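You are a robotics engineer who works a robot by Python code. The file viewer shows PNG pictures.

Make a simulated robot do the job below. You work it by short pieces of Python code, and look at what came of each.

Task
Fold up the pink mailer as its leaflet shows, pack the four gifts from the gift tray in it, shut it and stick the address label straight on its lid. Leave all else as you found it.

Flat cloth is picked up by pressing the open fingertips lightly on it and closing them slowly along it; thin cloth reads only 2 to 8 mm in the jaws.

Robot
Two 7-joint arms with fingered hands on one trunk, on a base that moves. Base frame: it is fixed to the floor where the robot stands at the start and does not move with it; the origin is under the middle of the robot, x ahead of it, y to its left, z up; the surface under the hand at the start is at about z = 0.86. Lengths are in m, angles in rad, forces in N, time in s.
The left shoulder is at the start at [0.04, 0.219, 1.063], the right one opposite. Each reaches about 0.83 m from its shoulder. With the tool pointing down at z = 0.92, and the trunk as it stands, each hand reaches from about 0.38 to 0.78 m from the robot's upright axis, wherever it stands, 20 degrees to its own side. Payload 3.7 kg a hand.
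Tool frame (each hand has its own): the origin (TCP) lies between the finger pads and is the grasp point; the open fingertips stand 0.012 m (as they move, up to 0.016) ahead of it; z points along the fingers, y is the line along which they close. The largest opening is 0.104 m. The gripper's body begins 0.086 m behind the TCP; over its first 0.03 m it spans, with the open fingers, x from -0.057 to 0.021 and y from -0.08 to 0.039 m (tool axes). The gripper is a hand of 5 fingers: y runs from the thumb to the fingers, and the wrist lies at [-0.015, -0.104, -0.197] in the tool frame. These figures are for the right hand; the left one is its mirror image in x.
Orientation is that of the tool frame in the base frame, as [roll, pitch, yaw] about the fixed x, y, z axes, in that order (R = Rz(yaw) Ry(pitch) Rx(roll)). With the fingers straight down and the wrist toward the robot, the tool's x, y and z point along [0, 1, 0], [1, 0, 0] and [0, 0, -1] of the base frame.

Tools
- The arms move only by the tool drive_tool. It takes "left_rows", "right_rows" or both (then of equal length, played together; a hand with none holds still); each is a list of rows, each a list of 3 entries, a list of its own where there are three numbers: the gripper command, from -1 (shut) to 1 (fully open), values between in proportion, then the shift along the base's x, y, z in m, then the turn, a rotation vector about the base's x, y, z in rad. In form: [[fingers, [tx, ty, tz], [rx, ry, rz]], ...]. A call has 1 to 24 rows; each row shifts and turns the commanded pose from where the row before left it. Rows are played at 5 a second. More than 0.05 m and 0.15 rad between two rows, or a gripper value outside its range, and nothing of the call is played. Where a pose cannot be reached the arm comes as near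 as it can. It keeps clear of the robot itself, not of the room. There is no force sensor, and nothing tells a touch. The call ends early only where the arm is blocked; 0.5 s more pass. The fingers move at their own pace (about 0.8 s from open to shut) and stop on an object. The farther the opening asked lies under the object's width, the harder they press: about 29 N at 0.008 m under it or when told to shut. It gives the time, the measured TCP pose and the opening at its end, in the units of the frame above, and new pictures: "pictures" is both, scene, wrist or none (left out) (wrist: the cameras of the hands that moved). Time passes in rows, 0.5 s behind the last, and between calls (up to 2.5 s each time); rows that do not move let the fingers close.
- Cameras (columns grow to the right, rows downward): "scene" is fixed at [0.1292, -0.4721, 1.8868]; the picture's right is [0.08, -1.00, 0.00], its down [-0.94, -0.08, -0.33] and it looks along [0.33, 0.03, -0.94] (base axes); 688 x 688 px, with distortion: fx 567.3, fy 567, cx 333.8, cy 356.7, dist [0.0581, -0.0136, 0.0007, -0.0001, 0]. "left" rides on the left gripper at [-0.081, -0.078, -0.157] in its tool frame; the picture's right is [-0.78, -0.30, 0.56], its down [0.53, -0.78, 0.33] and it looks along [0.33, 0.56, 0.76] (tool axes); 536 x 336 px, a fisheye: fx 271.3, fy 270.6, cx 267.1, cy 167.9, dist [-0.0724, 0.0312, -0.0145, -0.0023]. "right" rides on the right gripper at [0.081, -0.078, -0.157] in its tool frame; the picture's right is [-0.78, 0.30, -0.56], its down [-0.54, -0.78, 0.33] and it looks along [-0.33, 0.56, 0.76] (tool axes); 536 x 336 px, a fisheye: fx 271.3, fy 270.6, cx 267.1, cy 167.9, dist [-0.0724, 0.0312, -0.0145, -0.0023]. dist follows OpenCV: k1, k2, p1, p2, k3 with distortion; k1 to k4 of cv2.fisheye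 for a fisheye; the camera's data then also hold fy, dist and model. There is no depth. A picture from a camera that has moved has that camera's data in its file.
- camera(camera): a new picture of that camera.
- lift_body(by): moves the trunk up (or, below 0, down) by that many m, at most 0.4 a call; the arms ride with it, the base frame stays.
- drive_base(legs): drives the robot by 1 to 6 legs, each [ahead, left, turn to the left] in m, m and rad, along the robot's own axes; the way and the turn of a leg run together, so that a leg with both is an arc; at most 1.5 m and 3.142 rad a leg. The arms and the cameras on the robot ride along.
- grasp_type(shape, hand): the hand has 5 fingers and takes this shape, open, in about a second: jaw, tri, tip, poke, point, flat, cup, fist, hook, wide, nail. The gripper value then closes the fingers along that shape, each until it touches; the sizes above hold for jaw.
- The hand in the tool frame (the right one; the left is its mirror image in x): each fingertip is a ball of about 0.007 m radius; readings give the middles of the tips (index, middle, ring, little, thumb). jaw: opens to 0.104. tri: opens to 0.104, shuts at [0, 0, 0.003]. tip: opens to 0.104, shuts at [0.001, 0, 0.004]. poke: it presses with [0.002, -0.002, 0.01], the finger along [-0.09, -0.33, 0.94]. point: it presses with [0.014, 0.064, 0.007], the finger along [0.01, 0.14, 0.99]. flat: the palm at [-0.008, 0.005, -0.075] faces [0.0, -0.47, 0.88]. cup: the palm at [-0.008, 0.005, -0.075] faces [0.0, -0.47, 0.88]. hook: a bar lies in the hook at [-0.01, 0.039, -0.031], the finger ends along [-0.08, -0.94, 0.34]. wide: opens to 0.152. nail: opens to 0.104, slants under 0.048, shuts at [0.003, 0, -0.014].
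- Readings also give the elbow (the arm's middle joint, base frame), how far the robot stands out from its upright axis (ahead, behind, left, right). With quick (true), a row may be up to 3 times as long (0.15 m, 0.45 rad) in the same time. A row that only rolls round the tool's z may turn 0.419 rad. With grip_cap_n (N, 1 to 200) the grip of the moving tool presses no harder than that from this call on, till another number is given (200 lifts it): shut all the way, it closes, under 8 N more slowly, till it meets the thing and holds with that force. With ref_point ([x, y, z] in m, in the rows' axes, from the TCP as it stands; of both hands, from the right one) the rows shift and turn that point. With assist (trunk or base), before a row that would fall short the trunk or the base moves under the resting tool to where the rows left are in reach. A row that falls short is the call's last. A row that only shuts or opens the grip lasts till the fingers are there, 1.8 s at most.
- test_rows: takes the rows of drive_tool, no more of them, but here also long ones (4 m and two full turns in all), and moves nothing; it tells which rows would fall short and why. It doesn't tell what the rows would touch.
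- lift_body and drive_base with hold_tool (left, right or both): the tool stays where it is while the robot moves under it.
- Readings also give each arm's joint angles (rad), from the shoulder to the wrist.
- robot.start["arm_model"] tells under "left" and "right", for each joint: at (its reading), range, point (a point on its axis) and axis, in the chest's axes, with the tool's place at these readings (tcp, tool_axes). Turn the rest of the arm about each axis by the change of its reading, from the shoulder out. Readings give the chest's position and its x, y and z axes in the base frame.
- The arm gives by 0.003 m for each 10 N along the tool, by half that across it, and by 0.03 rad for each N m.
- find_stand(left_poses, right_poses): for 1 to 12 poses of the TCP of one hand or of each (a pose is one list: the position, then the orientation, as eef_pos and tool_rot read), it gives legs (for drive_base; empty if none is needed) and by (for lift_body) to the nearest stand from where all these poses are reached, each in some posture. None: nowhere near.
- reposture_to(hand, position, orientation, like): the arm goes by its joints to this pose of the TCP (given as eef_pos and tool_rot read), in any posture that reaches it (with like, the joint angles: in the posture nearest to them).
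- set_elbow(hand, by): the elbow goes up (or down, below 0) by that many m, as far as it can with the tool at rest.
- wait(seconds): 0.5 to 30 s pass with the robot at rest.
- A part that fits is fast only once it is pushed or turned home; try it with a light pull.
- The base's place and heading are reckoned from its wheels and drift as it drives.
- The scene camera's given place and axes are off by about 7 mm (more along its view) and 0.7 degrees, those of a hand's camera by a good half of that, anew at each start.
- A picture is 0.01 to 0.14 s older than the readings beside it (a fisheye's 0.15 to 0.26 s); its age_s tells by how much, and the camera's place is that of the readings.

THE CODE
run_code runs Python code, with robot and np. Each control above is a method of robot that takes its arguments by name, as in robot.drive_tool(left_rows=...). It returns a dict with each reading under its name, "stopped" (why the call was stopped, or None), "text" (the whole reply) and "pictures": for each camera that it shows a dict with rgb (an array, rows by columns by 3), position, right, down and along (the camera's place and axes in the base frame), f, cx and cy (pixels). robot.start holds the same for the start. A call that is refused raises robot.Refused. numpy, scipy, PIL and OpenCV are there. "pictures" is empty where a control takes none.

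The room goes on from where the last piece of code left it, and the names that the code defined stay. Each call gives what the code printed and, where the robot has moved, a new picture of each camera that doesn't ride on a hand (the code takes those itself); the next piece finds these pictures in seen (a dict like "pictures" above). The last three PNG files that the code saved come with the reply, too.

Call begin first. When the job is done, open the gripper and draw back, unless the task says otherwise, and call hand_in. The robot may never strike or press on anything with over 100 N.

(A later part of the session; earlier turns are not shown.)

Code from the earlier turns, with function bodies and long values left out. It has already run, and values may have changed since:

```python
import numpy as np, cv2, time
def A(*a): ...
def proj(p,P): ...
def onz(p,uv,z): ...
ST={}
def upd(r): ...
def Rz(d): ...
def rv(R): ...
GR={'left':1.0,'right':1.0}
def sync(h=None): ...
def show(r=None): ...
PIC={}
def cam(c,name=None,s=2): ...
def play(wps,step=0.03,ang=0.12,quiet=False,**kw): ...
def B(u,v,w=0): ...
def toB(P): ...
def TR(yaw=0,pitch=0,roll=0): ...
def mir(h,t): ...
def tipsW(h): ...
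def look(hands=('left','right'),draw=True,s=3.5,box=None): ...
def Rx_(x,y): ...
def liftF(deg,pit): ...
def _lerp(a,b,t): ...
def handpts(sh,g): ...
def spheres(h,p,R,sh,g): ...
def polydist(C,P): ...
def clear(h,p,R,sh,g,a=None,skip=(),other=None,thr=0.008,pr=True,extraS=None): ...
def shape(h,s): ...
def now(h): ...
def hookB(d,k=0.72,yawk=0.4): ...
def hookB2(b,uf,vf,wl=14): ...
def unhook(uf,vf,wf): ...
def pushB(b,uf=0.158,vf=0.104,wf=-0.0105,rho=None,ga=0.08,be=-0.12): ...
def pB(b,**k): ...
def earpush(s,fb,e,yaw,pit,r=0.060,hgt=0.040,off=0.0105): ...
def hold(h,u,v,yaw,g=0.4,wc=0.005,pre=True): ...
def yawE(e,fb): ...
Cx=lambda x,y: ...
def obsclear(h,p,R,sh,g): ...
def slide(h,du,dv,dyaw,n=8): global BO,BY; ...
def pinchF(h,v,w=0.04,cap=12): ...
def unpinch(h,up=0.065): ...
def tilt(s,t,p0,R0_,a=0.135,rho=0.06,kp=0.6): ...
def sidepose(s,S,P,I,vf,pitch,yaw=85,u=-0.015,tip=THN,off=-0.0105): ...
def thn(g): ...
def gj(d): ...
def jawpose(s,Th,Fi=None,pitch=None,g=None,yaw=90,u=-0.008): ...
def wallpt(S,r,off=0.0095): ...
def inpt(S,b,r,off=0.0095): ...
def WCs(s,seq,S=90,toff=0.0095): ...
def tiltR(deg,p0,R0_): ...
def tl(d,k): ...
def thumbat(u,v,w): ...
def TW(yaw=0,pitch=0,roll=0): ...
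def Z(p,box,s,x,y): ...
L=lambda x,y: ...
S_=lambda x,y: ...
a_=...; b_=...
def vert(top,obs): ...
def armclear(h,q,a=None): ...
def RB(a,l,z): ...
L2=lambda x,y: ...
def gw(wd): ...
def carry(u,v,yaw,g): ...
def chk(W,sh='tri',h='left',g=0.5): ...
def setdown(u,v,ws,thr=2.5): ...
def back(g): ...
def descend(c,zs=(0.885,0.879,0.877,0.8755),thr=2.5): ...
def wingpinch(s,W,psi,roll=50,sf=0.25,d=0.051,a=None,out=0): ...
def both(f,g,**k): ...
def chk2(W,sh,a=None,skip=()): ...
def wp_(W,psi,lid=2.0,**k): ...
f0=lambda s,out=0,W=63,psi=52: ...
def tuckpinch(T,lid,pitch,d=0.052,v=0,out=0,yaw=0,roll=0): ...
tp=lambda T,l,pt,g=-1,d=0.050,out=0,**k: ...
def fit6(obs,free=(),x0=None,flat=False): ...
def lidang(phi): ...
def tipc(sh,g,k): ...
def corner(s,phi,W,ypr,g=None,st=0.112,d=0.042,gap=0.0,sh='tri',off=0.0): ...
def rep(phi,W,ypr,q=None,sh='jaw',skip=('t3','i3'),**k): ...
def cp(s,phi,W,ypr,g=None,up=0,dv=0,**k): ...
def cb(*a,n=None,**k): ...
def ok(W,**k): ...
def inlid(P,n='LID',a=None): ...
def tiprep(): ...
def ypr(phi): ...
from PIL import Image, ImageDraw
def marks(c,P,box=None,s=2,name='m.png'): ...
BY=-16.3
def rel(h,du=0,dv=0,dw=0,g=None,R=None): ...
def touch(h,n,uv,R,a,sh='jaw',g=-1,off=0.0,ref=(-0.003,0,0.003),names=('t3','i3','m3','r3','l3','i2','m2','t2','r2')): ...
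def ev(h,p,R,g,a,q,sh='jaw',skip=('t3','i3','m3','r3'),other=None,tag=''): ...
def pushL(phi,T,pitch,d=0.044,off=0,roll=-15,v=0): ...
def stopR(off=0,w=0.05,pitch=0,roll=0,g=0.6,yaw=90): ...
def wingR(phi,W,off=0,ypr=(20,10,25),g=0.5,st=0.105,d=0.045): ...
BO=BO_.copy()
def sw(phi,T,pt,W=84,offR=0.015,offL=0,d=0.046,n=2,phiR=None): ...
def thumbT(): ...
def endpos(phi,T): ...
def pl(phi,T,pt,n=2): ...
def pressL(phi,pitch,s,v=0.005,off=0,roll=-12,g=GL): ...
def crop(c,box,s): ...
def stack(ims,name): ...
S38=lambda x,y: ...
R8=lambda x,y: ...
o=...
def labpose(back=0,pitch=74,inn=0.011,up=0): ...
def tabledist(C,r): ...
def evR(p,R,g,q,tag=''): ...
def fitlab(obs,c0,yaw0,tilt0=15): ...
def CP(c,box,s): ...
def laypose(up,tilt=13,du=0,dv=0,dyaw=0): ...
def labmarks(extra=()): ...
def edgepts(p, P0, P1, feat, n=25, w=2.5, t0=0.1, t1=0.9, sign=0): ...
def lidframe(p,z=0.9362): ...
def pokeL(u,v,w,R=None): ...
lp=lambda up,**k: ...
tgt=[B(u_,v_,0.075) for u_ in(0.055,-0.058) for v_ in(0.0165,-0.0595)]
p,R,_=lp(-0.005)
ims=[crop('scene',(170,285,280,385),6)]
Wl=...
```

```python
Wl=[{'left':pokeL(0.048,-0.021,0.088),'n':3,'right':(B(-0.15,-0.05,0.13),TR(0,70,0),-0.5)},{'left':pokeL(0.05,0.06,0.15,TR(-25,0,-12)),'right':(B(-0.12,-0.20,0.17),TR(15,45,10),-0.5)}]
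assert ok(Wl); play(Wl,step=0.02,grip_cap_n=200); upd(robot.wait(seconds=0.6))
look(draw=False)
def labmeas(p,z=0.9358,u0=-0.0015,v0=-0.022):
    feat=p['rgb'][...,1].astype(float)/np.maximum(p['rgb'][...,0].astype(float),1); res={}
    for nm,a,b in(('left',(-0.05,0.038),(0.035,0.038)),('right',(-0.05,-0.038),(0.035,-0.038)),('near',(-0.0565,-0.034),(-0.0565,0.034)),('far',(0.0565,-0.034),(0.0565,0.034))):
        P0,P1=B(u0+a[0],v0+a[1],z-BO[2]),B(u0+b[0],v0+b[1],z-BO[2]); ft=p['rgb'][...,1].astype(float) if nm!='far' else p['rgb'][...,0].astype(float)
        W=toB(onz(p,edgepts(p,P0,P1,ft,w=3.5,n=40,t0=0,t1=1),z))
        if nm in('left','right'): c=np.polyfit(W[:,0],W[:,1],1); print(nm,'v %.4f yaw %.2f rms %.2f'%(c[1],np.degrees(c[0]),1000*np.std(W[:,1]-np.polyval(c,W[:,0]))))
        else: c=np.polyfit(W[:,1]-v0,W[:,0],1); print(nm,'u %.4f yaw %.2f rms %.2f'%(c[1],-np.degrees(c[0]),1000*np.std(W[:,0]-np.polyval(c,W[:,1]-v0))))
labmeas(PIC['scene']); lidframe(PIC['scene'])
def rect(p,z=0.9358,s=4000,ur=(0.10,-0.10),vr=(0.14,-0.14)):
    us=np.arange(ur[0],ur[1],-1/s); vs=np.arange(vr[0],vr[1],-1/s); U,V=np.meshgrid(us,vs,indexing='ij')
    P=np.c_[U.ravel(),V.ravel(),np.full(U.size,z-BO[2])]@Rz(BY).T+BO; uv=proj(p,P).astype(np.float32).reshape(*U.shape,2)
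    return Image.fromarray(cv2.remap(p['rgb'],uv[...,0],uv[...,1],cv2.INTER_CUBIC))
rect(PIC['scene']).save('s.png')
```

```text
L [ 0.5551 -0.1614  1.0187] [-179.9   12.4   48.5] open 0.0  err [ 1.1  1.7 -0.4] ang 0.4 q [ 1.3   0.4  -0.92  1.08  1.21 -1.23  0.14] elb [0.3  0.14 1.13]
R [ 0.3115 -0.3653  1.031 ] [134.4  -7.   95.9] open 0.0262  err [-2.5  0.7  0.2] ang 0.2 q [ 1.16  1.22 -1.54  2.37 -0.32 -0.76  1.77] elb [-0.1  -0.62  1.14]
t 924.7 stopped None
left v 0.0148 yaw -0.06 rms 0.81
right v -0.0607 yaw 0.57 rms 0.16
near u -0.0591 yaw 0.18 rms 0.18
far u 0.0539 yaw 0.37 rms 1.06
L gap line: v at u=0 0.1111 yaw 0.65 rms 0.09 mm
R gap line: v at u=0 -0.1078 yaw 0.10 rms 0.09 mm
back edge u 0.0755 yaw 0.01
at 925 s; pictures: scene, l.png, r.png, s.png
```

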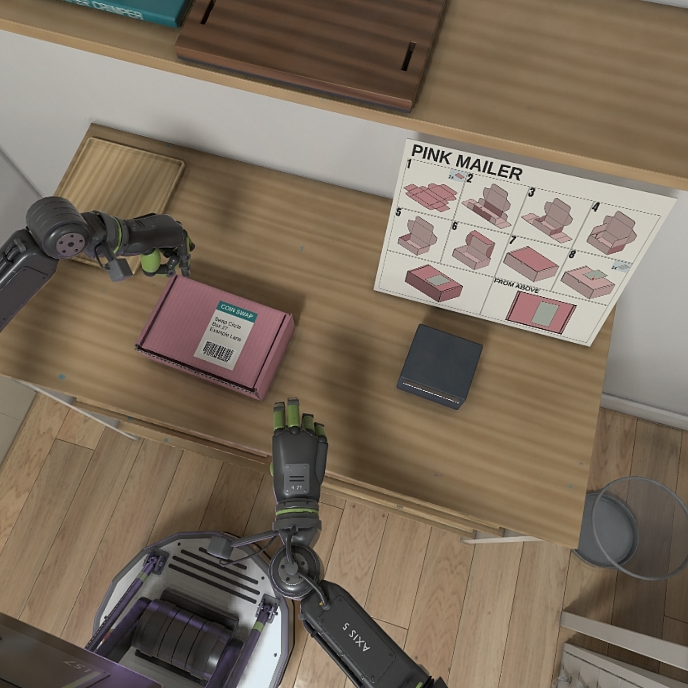

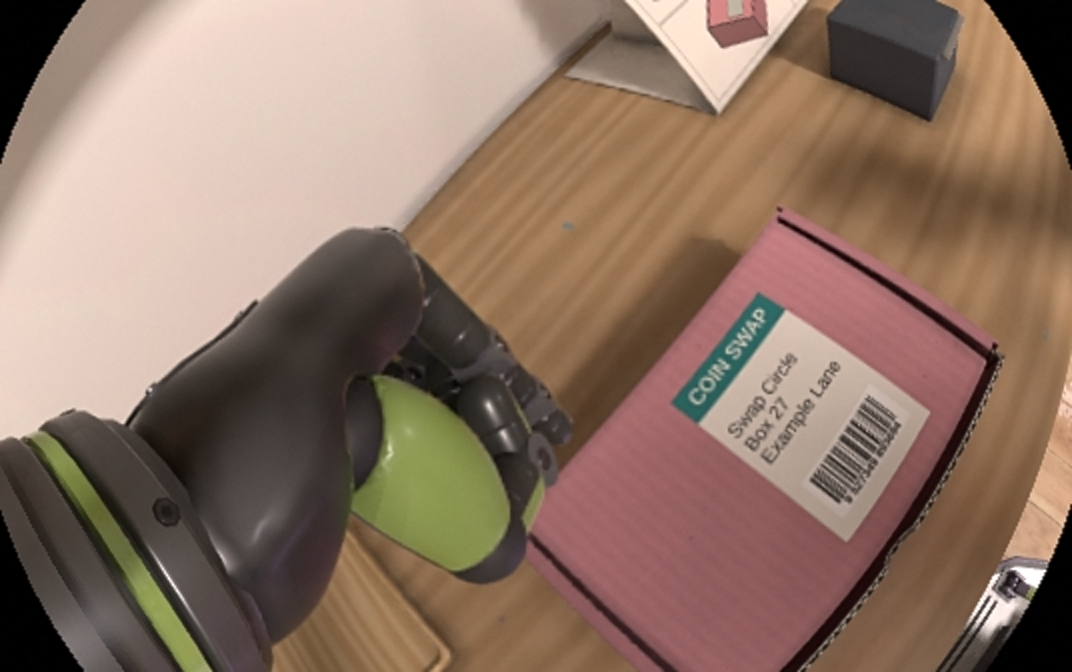

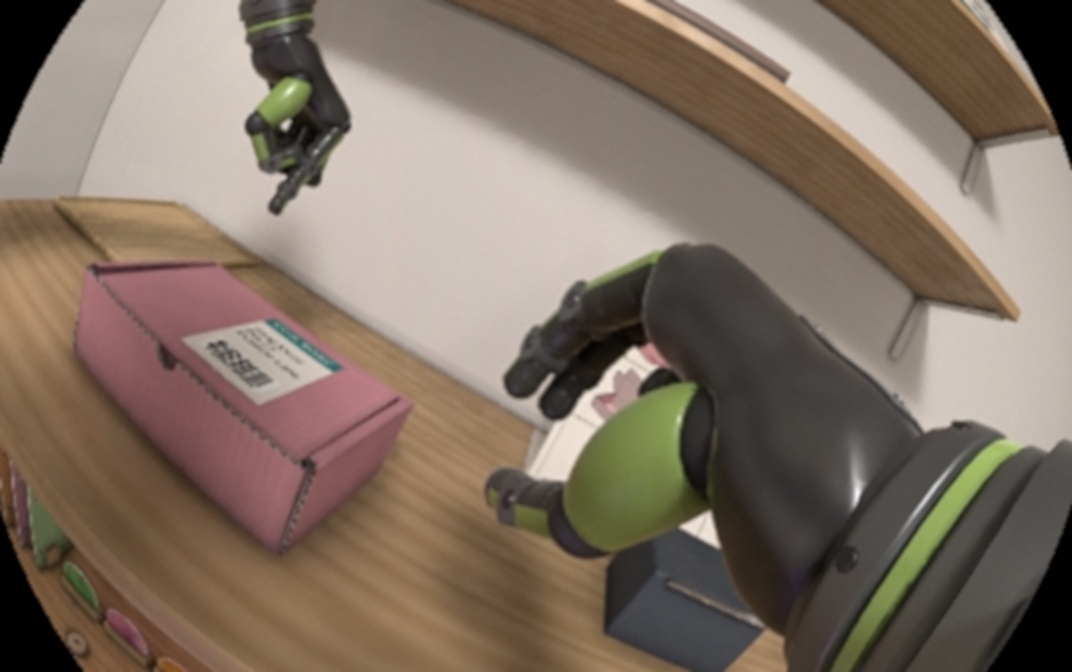

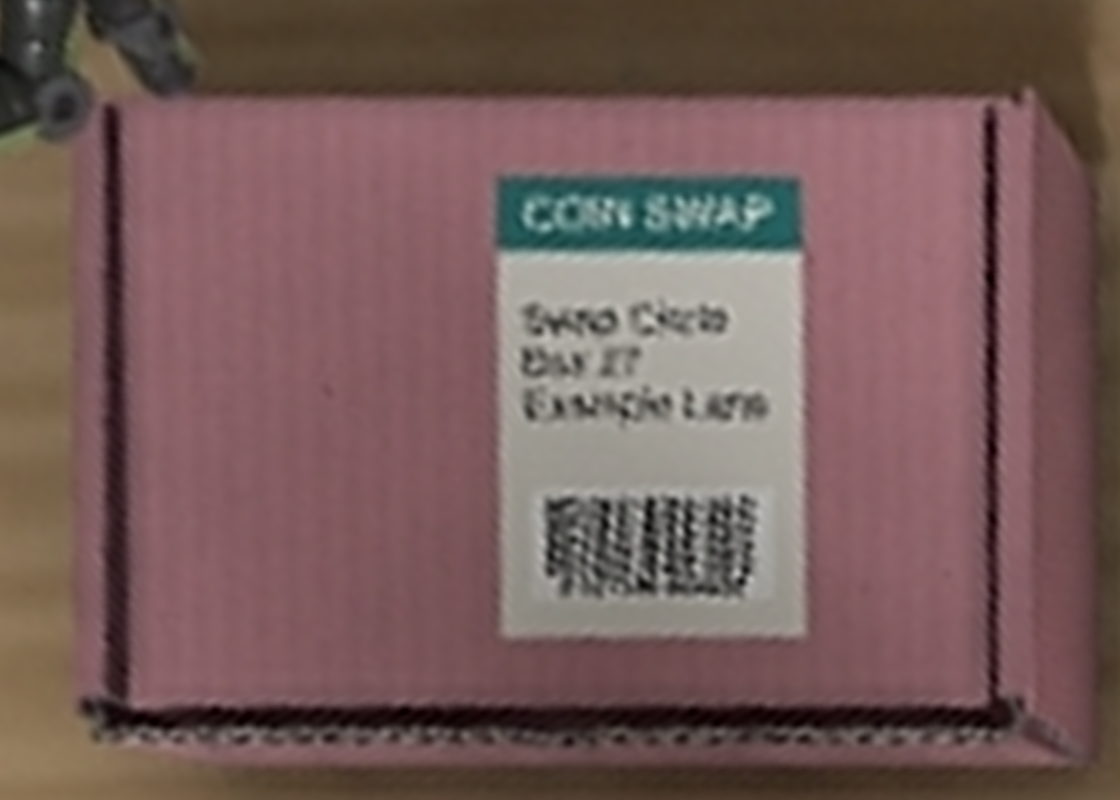

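```python
Rp=TR(-25,12,-12)
def surf(u): return 0.0748+0.017*u
def dab(u,v,depth,hold=0.8):
    play([{'left':pokeL(u,v,surf(u)+0.012,Rp),'step':0.02},{'left':pokeL(u,v,surf(u)+0.002,Rp),'n':2},{'left':pokeL(u,v,surf(u)-depth,Rp),'n':3}],quiet=True)
    upd(robot.wait(seconds=hold)); t=toB(tipsW('left')[0]); print('dab',u,v,'tip',np.round(t,4),'held up by %.1f mm'%((t[2]-(surf(u)-depth+0.007))*1000),ST['stopped'])
    play([{'left':pokeL(u,v,surf(u)+0.012,Rp),'n':3}],quiet=True)
assert ok([{'left':pokeL(u,v,0.08,Rp)} for u,v in[(0,-0.023),(0.04,0.002),(0.04,-0.048),(-0.044,-0.048),(-0.044,0.002)]])
play([{'left':pokeL(0.0,-0.02,0.11,Rp)}],quiet=True)
dab(-0.003,-0.023,0.004,1.5)
cam('scene'); labmeas(PIC['scene'])
for u,v,d in[(0.04,0.002,0.004),(0.04,-0.048,0.004),(-0.044,-0.048,0.0028),(-0.044,0.002,0.0028),(-0.003,-0.023,0.004)]: dab(u,v,d)
play([{'left':pokeL(0.05,0.075,0.15,TR(-25,0,-12))}]); upd(robot.wait(seconds=0.6))
look(draw=False); labmeas(PIC['scene']); lidframe(PIC['scene']); rect(PIC['scene']).save('s.png')
```

```text
dab -0.003 -0.023 tip [-0.0002 -0.0227  0.0806] held up by 2.9 mm None
left v 0.0165 yaw 2.22 rms 2.30
right v -0.0607 yaw 0.59 rms 0.16
near u -0.0591 yaw 0.20 rms 0.18
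far u 0.0539 yaw 0.99 rms 1.21
dab 0.04 0.002 tip [0.0442 0.0024 0.0815] held up by 3.1 mm None
dab 0.04 -0.048 tip [ 0.0446 -0.0478  0.0822] held up by 3.7 mm None
dab -0.044 -0.048 tip [-0.0385 -0.0483  0.0796] held up by 1.3 mm None
dab -0.044 0.002 tip [-0.041   0.0038  0.0801] held up by 1.9 mm None
dab -0.003 -0.023 tip [-0.0008 -0.0215  0.0802] held up by 2.4 mm None
L [ 0.5591 -0.1485  1.0179] [-180.    12.2   48.6] open 0.0  err [ 0.9  0.3 -1.2] ang 0.2 q [ 1.31  0.44 -0.94  1.08  1.24 -1.23  0.12] elb [0.3  0.15 1.13]
R [ 0.3116 -0.3649  1.0308] [134.4  -7.   95.9] open 0.0262  err [-2.4  1.1  0. ] ang 0.2 q [ 1.17  1.22 -1.53  2.37 -0.31 -0.76  1.76] elb [-0.1  -0.62  1.14]
t 953.1 stopped None
left v 0.0148 yaw -0.05 rms 0.81
right v -0.0607 yaw 0.58 rms 0.16
near u -0.0591 yaw 0.18 rms 0.20
far u 0.0539 yaw 0.37 rms 1.07
L gap line: v at u=0 0.1111 yaw 0.65 rms 0.08 mm
R gap line: v at u=0 -0.1078 yaw 0.10 rms 0.09 mm
back edge u 0.0755 yaw 0.01
at 954 s; pictures: scene, l.png, r.png, s.png
```

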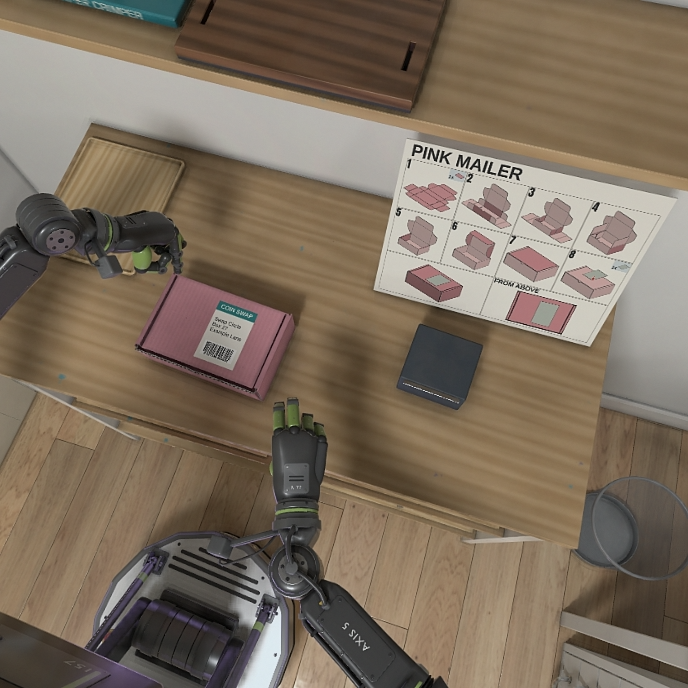

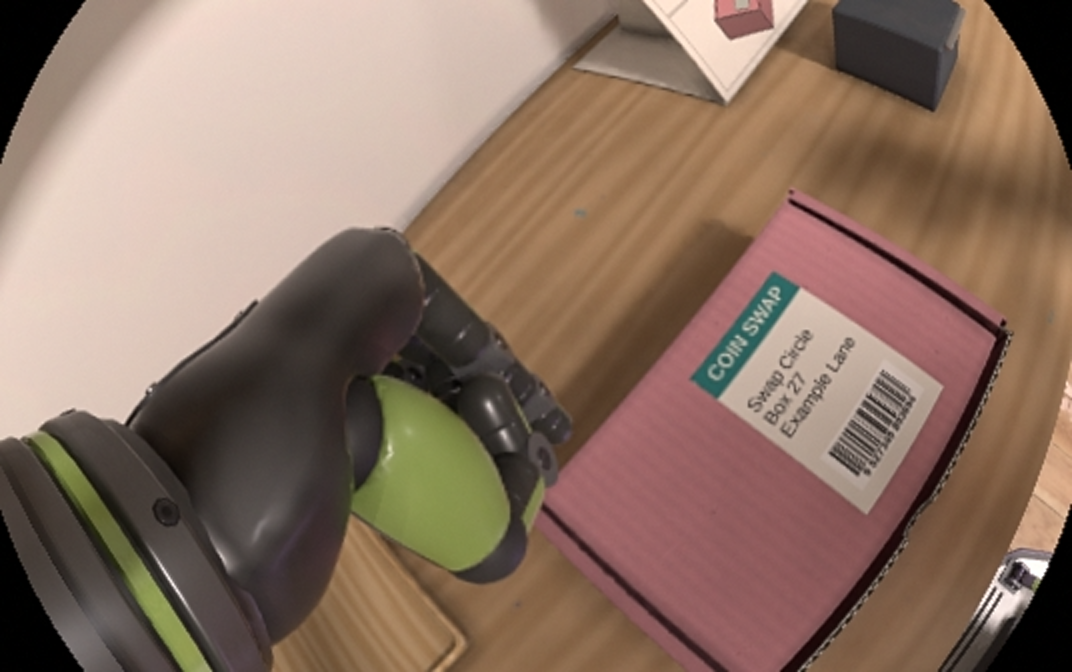

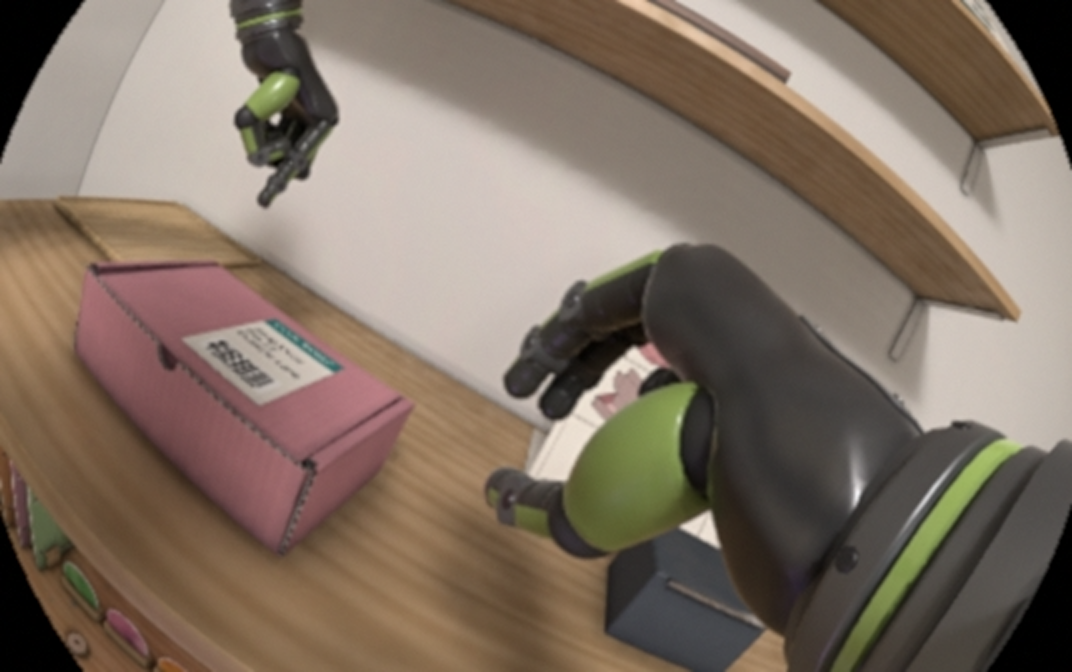

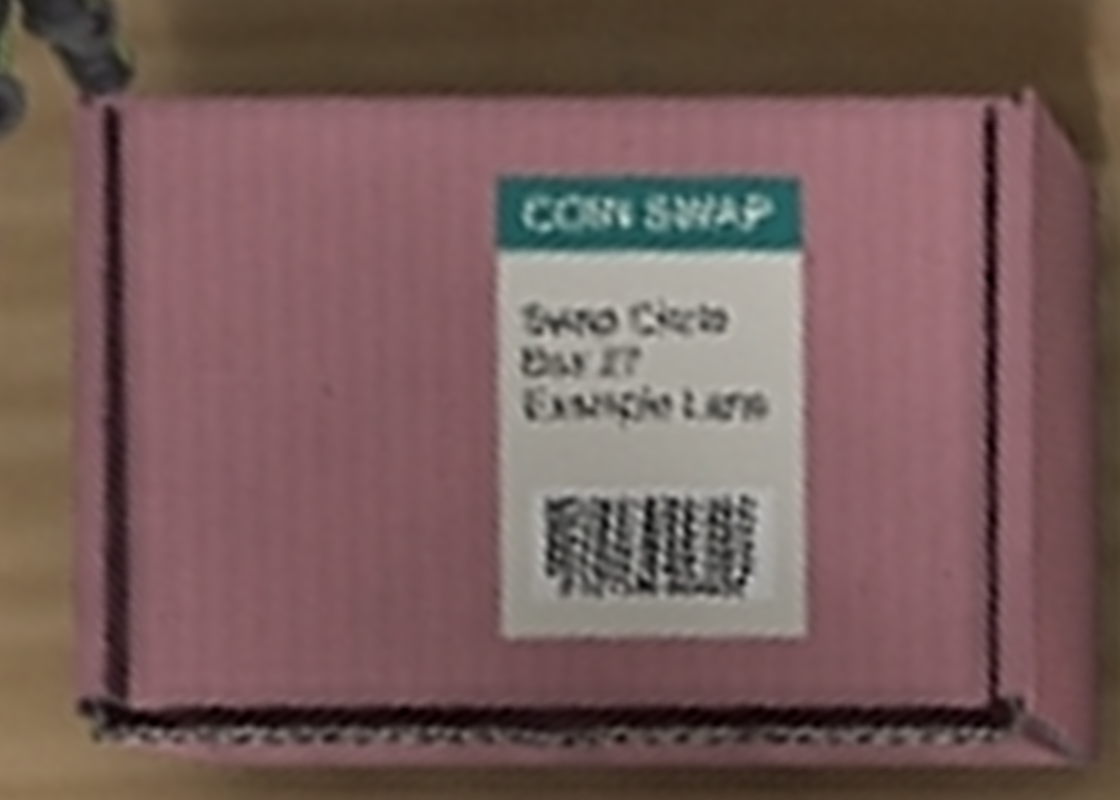

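```python
play([{'left':pokeL(0.02,0.04,0.17,TR(-25,5,-12))}],quiet=True)
shape('left','tri'); sync('left')
Rp=TR(-25,0,0)
def padL(u,v,w): return B(u,v,w+0.0105),Rp,-1
Rf=TR(0,62,0)
def wallR(off,w=0.058,v=-0.028):
    p,R,nm=touch('right','F',(-0.077-w,v),Rf,{'F':86},sh='tri',g=-1,off=off,names=('t3','i3','m3','i2','m2')); return p,R,-1
Wl=[{'left':padL(0,-0.02,0.13),'right':(wallR(0.05)[0]+A(0,0,0.05),Rf,-1)},{'left':padL(0,-0.023,0.088),'right':wallR(0.012)}]
chk2(Wl,'tri'); assert ok(Wl); play(Wl,step=0.02,grip_cap_n=6); upd(robot.wait(seconds=0.5))
print(np.round(toB(tipsW('left')[[0,1,4]]),4),np.round(toB(tipsW('right')[[0,1,4]]),4))
play([{'left':padL(0,-0.023,surf(0)+0.002),'n':2},{'left':padL(0,-0.023,surf(0)-0.0055),'n':4}]); upd(robot.wait(seconds=2.0)); show()
print(np.round(toB(tipsW('left')[[0,1,4]]),4))
look(draw=False); rect(PIC['scene']).save('s.png')
```

```text
left hand (13.1, 'm3', 'LID') arm 161 err 0.0 elbow z 1.1 printer 295
right hand (14.8, 'i3', 'F') arm 198 err 0.0 elbow z 0.97 printer 206
L [ 0.4787 -0.2303  0.9587] [179.6   0.1  48.8] open 0.0  err [-0.3 -0.4 -0.6] ang 0.4 q [ 1.23  0.34 -1.15  1.42  0.87 -1.24  0.54] elb [0.3  0.12 1.1 ]
R [ 0.372  -0.1997  0.9195] [117.9  -0.1  73.8] open 0.0001  err [-1.7  1.4  1.2] ang 0.2 q [ 0.77  0.26 -1.65  1.76 -0.98 -1.6   1.67] elb [ 0.06 -0.43  0.97]
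t 959.8 stopped None
[[-0.0015 -0.0328  0.0943]
 [ 0.0048 -0.0156  0.0946]
 [-0.0052 -0.0206  0.0945]] [[-0.1066 -0.015   0.0596]
 [-0.107  -0.0326  0.0601]
 [-0.1105 -0.0246  0.0531]]
L [ 0.4767 -0.2311  0.9463] [179.3   0.2  48.7] open 0.0  err [-2.3 -1.2  5.7] ang 0.7 q [ 1.2   0.34 -1.15  1.41  0.85 -1.21  0.54] elb [0.29 0.12 1.09]
R [ 0.3716 -0.1997  0.9192] [117.9   0.   73.7] open 0.0001  err [-2.1  1.4  0.9] ang 0.1 q [ 0.77  0.26 -1.65  1.76 -0.98 -1.59  1.67] elb [ 0.06 -0.43  0.97]
t 961.8 stopped None
L [ 0.4768 -0.2312  0.9463] [179.4   0.2  48.7] open 0.0  err [-2.2 -1.3  5.7] ang 0.6 q [ 1.21  0.34 -1.15  1.4   0.85 -1.21  0.54] elb [0.29 0.12 1.09]
R [ 0.3719 -0.1998  0.9192] [117.9   0.   73.7] open 0.0001  err [-1.8  1.3  0.9] ang 0.1 q [ 0.77  0.26 -1.65  1.76 -0.98 -1.59  1.67] elb [ 0.06 -0.43  0.97]
t 963.8 stopped None
[[-0.0023 -0.0332  0.082 ]
 [ 0.0045 -0.0177  0.0813]
 [-0.0067 -0.022   0.0819]]
at 964 s; pictures: scene, l.png, r.png, s.png
```

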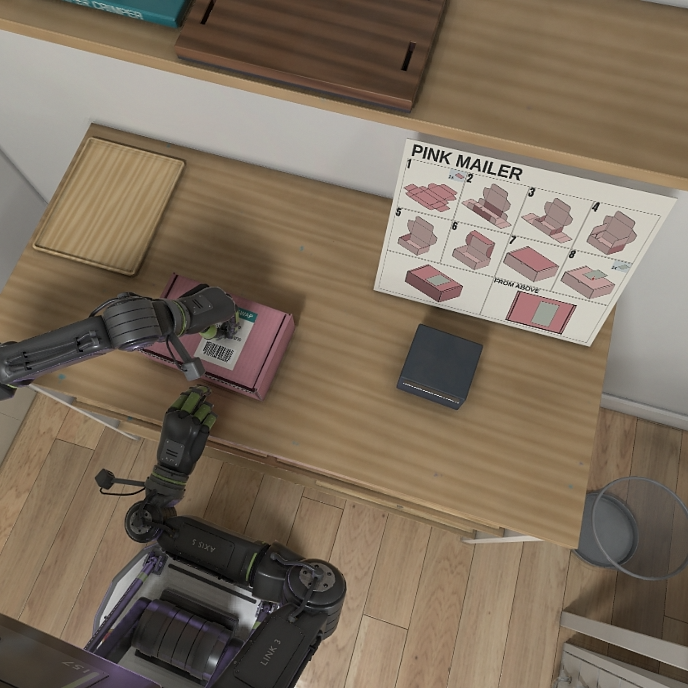

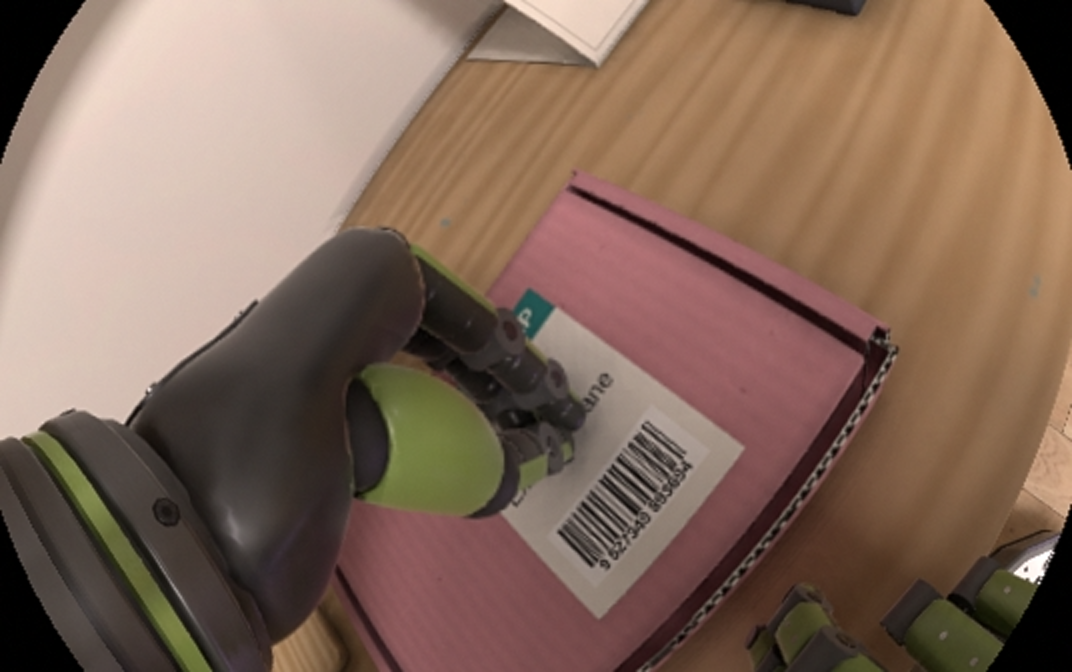

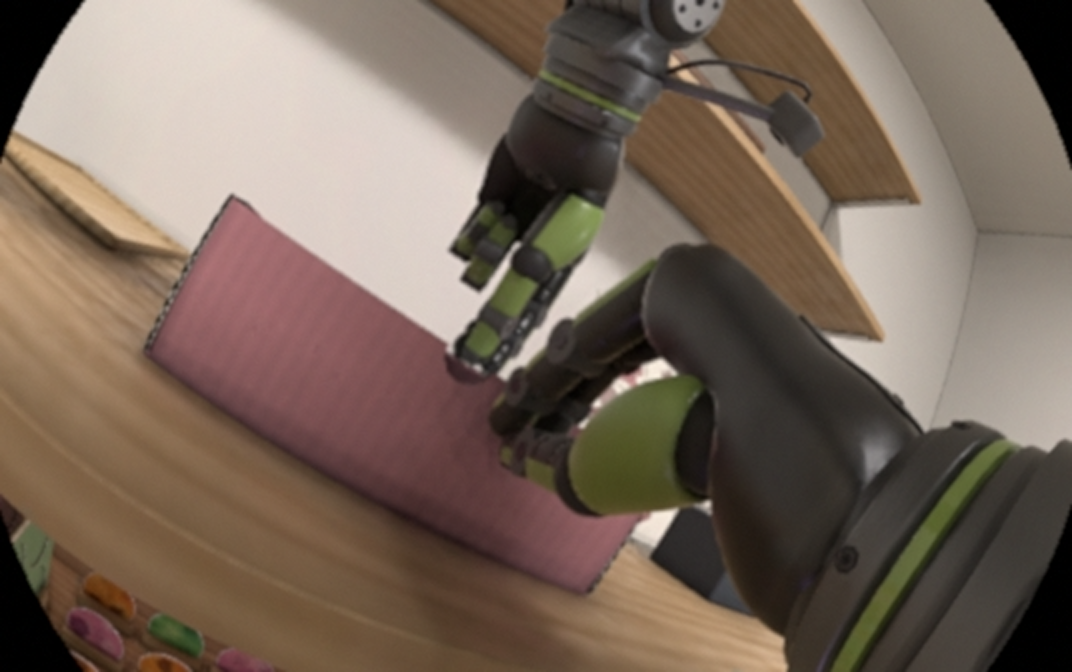

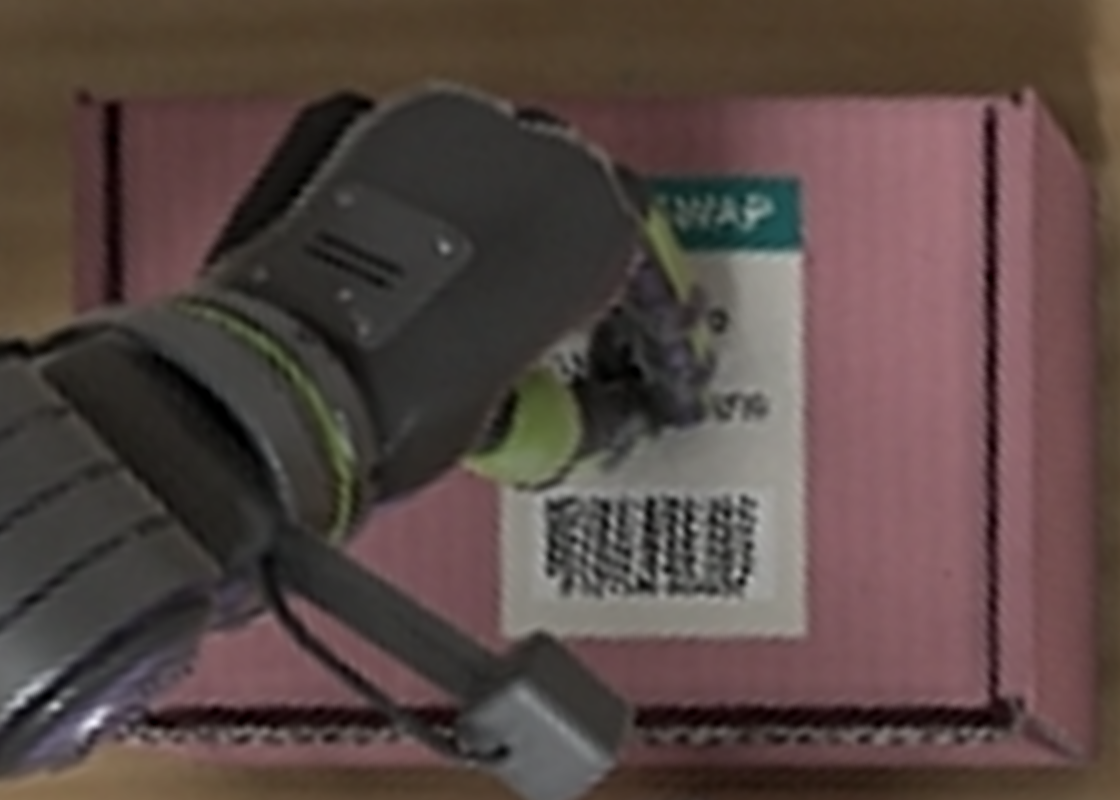

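```python
def wallmeas():
    p=PIC['scene']; lum=p['rgb'].astype(float).mean(2)
    E=edgepts(p,B(-0.079,-0.06,0.072),B(-0.079,-0.095,0.072),lum,sign='min',w=3,n=12); print('front gap centre u %.4f'%toB(onz(p,E,0.9328))[:,0].mean())
wallmeas()
play([{'right':wallR(0.0),'n':3},{'right':wallR(-0.0065),'n':4}]); upd(robot.wait(seconds=1.5)); print(np.round(toB(tipsW('right')[[0,1,4]]),4))
cam('scene'); wallmeas(); ims=[rect(PIC['scene'],ur=(0.09,-0.1),s=3000)]
play([{'left':padL(0,-0.023,surf(0)-0.0018),'n':2}],quiet=True)
play([{'left':padL(-0.012,-0.023,surf(-0.012)-0.0018),'right':wallR(-0.004),'n':6}]); upd(robot.wait(seconds=0.5)); print(np.round(toB(tipsW('left')[[0,1,4]]),4))
play([{'left':padL(-0.012,-0.023,0.09),'right':wallR(0.012),'n':3},{'left':(B(0.04,0.09,0.17),TR(-25,0,-12),-1),'right':(B(-0.15,-0.07,0.12),TR(0,60,0),-1)}],step=0.02); upd(robot.wait(seconds=0.6))
look(draw=False); labmeas(PIC['scene']); lidframe(PIC['scene']); wallmeas(); ims.append(rect(PIC['scene'],ur=(0.09,-0.1),s=3000)); stack(ims,'s.png')
```

```text
front gap centre u -0.0788
L [ 0.4769 -0.2313  0.9462] [179.3   0.2  48.7] open 0.0  err [-2.1 -1.4  5.6] ang 0.7 q [ 1.2   0.34 -1.15  1.4   0.85 -1.21  0.54] elb [0.29 0.12 1.09]
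R [ 0.3883 -0.2047  0.9207] [117.9   0.   73.7] open 0.0001  err [-3.1  1.6  1.1] ang 0.1 q [ 0.78  0.25 -1.62  1.71 -0.96 -1.55  1.69] elb [ 0.06 -0.43  0.97]
t 965.5 stopped None
[[-0.0896 -0.0156  0.0604]
 [-0.0897 -0.0326  0.0614]
 [-0.0932 -0.0246  0.0544]]
front gap centre u -0.0776
L [ 0.4673 -0.2262  0.9464] [179.5   0.1  48.7] open 0.0  err [-0.2  0.3  2.3] ang 0.5 q [ 1.2   0.37 -1.18  1.47  0.84 -1.22  0.59] elb [0.29 0.13 1.09]
R [ 0.3881 -0.205   0.9209] [117.9  -0.1  73.8] open 0.0001  err [-0.9  0.6  1.5] ang 0.2 q [ 0.79  0.25 -1.64  1.72 -0.95 -1.57  1.7 ] elb [ 0.07 -0.43  0.97]
t 969.3 stopped None
[[-0.0134 -0.0324  0.0814]
 [-0.0073 -0.0146  0.0815]
 [-0.0174 -0.0199  0.082 ]]
L [ 0.5468 -0.1316  1.0311] [179.8  12.1  48.6] open 0.0  err [-2.3  1.1  0.3] ang 0.3 q [ 1.31  0.51 -0.94  1.19  1.26 -1.26  0.17] elb [0.3  0.17 1.13]
R [ 0.3196 -0.2319  0.9816] [119.9   0.2  73.9] open 0.0001  err [-2.2  0.9  0.8] ang 0.3 q [ 0.79  0.41 -1.62  2.14 -0.93 -1.7   1.48] elb [ 0.04 -0.47  0.98]
t 972.5 stopped None
left v 0.0148 yaw -0.10 rms 0.80
right v -0.0607 yaw 0.58 rms 0.18
near u -0.0589 yaw 0.11 rms 0.18
far u 0.0540 yaw 0.49 rms 1.09
L gap line: v at u=0 0.1110 yaw 0.63 rms 0.09 mm
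R gap line: v at u=0 -0.1078 yaw 0.11 rms 0.09 mm
back edge u 0.0757 yaw -0.01
front gap centre u -0.0774
at 973 s; pictures: scene, l.png, r.png, s.png
```

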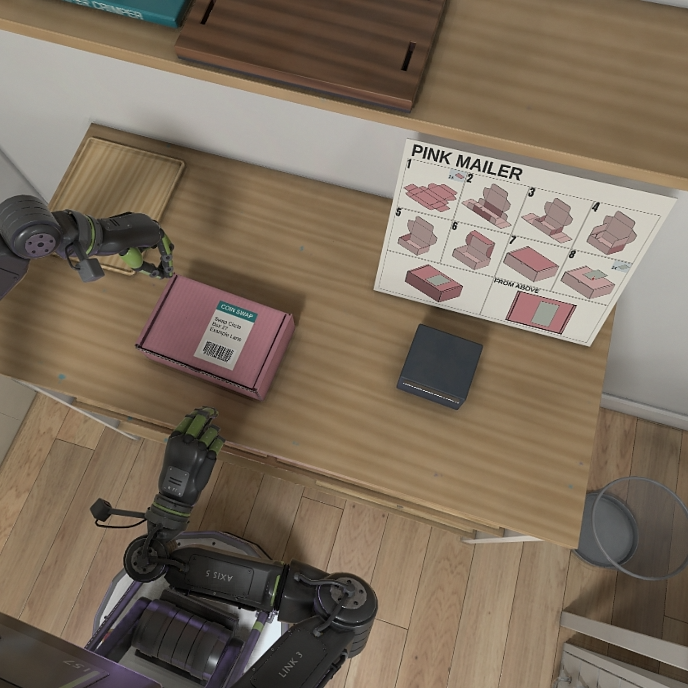

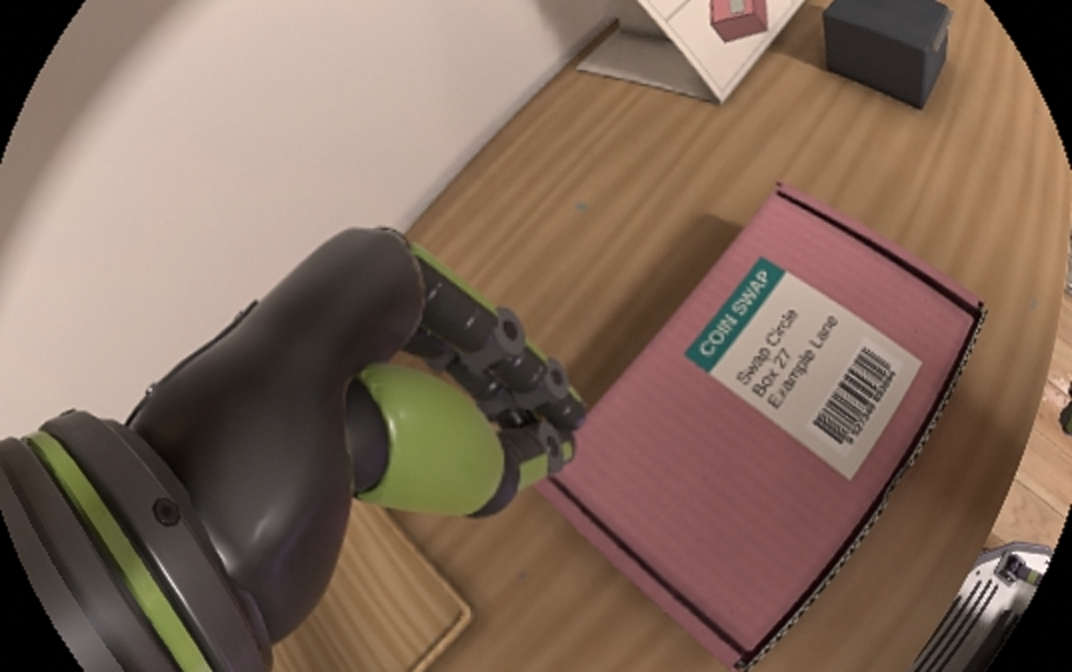

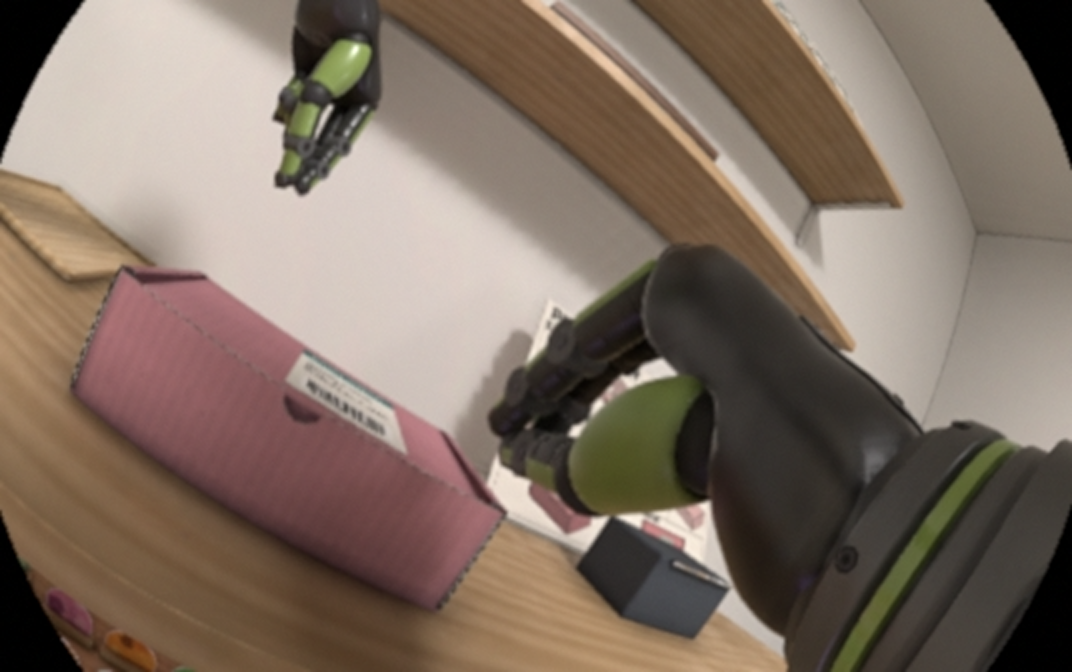

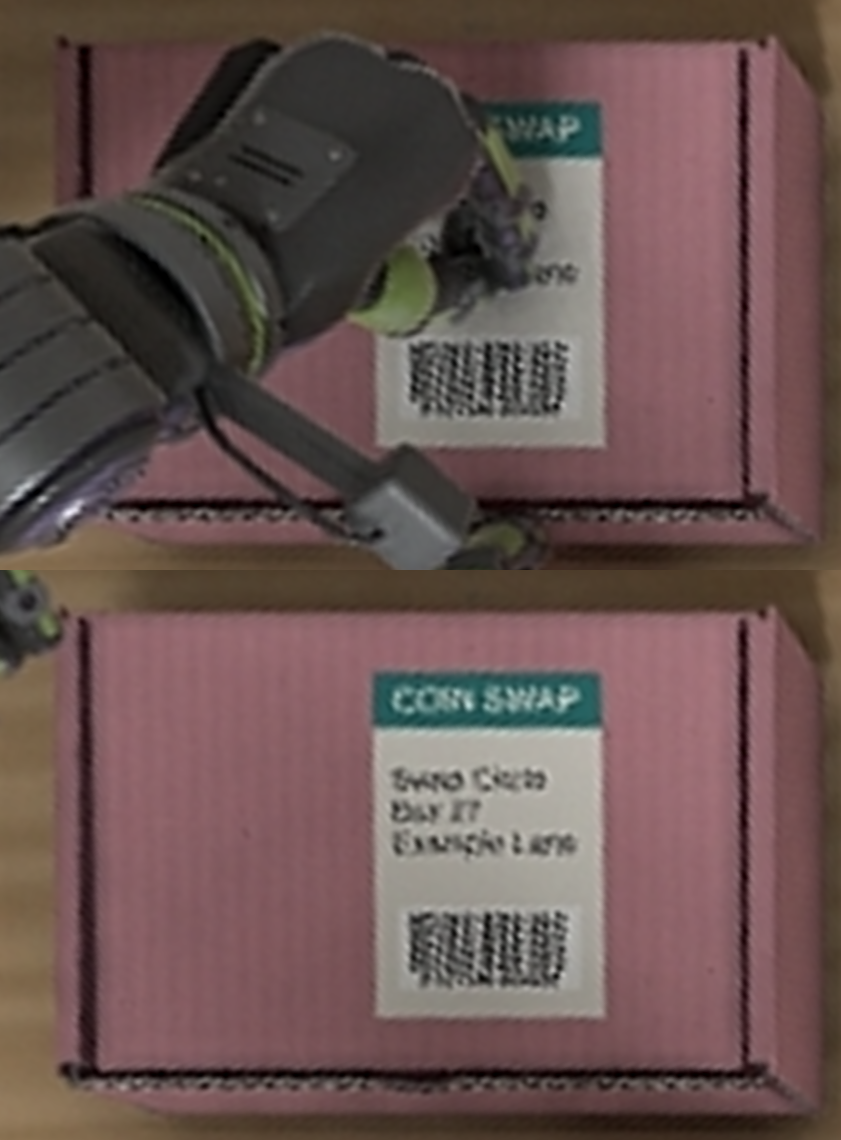

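```python
Wl=[{'left':(B(-0.05,0.17,0.22),TR(-10,5,-12),1.0),'right':(B(-0.16,-0.16,0.20),TR(0,35,5),0.3)},{'left':(B(-0.17,0.22,0.24),TR(0,8,-8),1.0),'right':(B(-0.17,-0.27,0.24),TR(0,8,8),1.0)}]
chk2(Wl,'tri'); assert ok(Wl); play(Wl,step=0.03,grip_cap_n=200)
upd(robot.wait(seconds=1.0)); cam('scene'); a_=rect(PIC['scene'],ur=(0.09,-0.1),s=3000); labmeas(PIC['scene']); wallmeas()
upd(robot.wait(seconds=20)); look(draw=False); labmeas(PIC['scene']); wallmeas(); b_=rect(PIC['scene'],ur=(0.09,-0.1),s=3000); stack([a_,b_],'r.png')
s0_=Image.fromarray(robot.start['pictures']['scene']['rgb']); s1_=Image.fromarray(PIC['scene']['rgb'])
o=Image.new('RGB',(1376,688)); o.paste(s0_,(0,0)); o.paste(s1_,(688,0)); o.save('s.png')
```

```text
left hand (40, '', '') arm 235 err 0.0 elbow z 1.12 printer 434
right hand (40, '', '') arm 247 err 0.018 elbow z 0.99 printer 203
right hand would fall short: row 3, 4, 5, 6, 7 (row 3: joint 4 at its end (1 is at the shoulder); short by 0.022 m and 0.07 rad; another posture of the arm reaches the last pose; with assist the robot looks for a place from which the rows are in reach)
left fingertips at the last pose, as now bent (base frame): [[0.383, 0.041, 1.099], [0.387, 0.058, 1.097], [0.378, 0.087, 1.162], [0.382, 0.099, 1.165], [0.378, 0.052, 1.098]]
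right fingertips at the last pose, as now bent (base frame): [[0.251, -0.41, 1.099], [0.247, -0.427, 1.098], [0.224, -0.447, 1.161], [0.218, -0.459, 1.165], [0.241, -0.417
Traceback (most recent call last):
  File "code215", line 2, in <module>
    chk2(Wl,'tri'); assert ok(Wl); play(Wl,step=0.03,grip_cap_n=200)
                           ~~^^^^
AssertionError
at 973 s; pictures: scene
```

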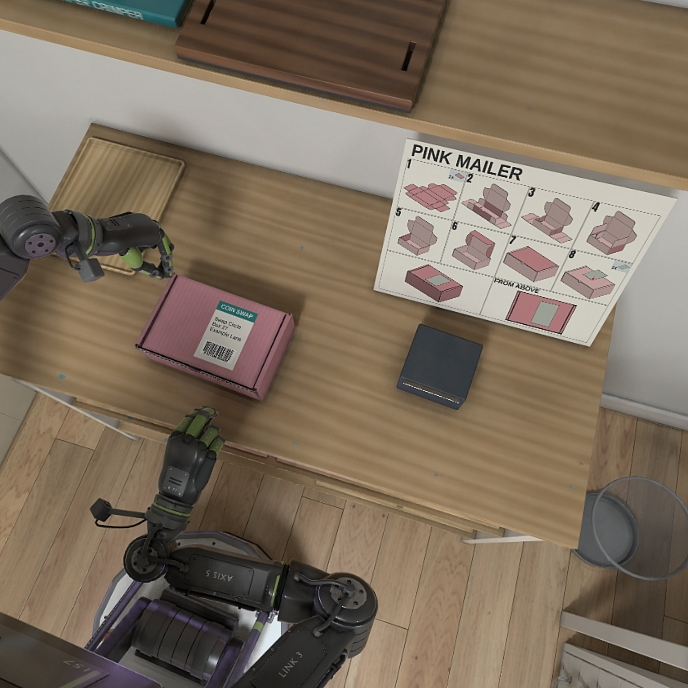

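```python
import inspect
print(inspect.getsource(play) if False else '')
Wl=[{'left':(B(0.0,0.13,0.21),TR(-18,3,-12),-1),'right':(B(-0.14,-0.13,0.15),TR(8,52,5),-1)},
    {'left':(B(-0.05,0.17,0.22),TR(-10,5,-12),-1),'right':(B(-0.12,-0.20,0.17),TR(15,45,10),-1)},
    {'left':(B(-0.17,0.22,0.24),TR(0,8,-8),1),'right':(B(-0.12,-0.20,0.17),TR(15,45,10),1)}]
print(ok(Wl))
try:
    print(chk2(Wl,'tri'))
except Exception as e: print('chk',e)
```

```text
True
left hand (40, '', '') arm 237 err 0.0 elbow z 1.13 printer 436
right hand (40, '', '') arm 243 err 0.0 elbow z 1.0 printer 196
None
at 973 s; pictures: scene
```

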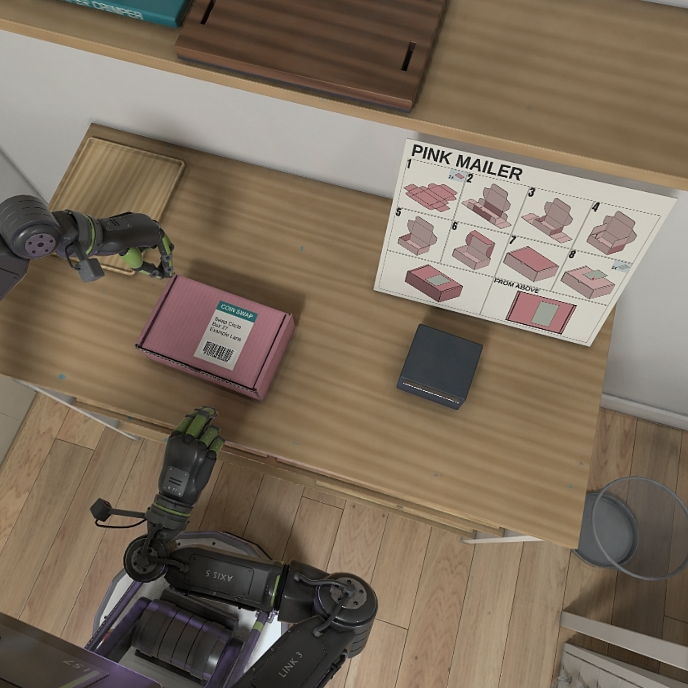

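```python
r=play(Wl,grip_cap_n=200)
r=robot.wait(seconds=20); upd(r)
print(r['text'][:900])
cam('scene')
try:
    print(labmeas(PIC['scene'])); print(wallmeas())
except Exception as e: print('m',e)
from PIL import Image
a=robot.start['pictures']['scene']['rgb']; b=PIC['scene']['rgb']
Image.fromarray(np.hstack([a,b])).save('cmp.png')
```

```text
L [0.3828 0.0523 1.101 ] [171.7   8.1  72.7] open 0.0941  err [-1.4  1.2  0.2] ang 0.4 q [ 1.12  1.32 -0.72  2.29  1.21 -1.36  0.95] elb [0.16 0.38 1.17]
R [ 0.3128 -0.366   1.03  ] [134.5  -6.9  95.9] open 0.0974  err [-1.2  0.  -0.8] ang 0.2 q [ 1.05  1.21 -1.42  2.35 -0.29 -0.74  1.71] elb [-0.1  -0.62  1.13]
t 975.8 stopped None
time: 996.1
left_eef_pos: [0.3829, 0.0524, 1.101]
left_tool_rot: [2.996, 0.142, 1.268]
left_opening: 0.0944
left_shape: tri
left_fingertips: [[-0.0086, 0.0583, 0.002], [0.0091, 0.0587, 0.0038], [0.0245, -0.0066, -0.0542], [0.0352, -0.0088, -0.0615], [-0.0002, -0.0592, 0.0011]]
left_joint angles: [1.121, 1.323, -0.719, 2.288, 1.213, -1.363, 0.948]
left_elbow: [0.1629, 0.381, 1.1678]
right_eef_pos: [0.3127, -0.366, 1.0302]
right_tool_rot: [2.347, -0.121, 1.674]
right_opening: 0.1021
right_shape: tri
right_fingertips: [[0.0089, 0.0586, 0.0031], [-0.0086, 0.0587, 0.0038], [-0.0247, -0.0067, -0.0551], [-0.0363, -0.0084, -0.0614], [0.0008, -0.0588, 0.002]]
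right_joint angles: [1.051, 1.211, -1.415, 2.354, -0.291, -0.738, 1.714]
right_elbow: [-0.1036, -0.6197, 1.1328]
trunk travel left (down, up): [-0.428, 0.044]
robot x, y, heading: [-0.1055, -0.0877, -0.284]
stands out: [0.539, 0.323, 0.597, 
left v 0.0148 yaw -0.10 rms 0.78
right v -0.0607 yaw 0.57 rms 0.17
near u -0.0589 yaw 0.09 rms 0.18
far u 0.0540 yaw 0.45 rms 1.09
None
front gap centre u -0.0773
None
at 997 s; pictures: scene, cmp.png
```

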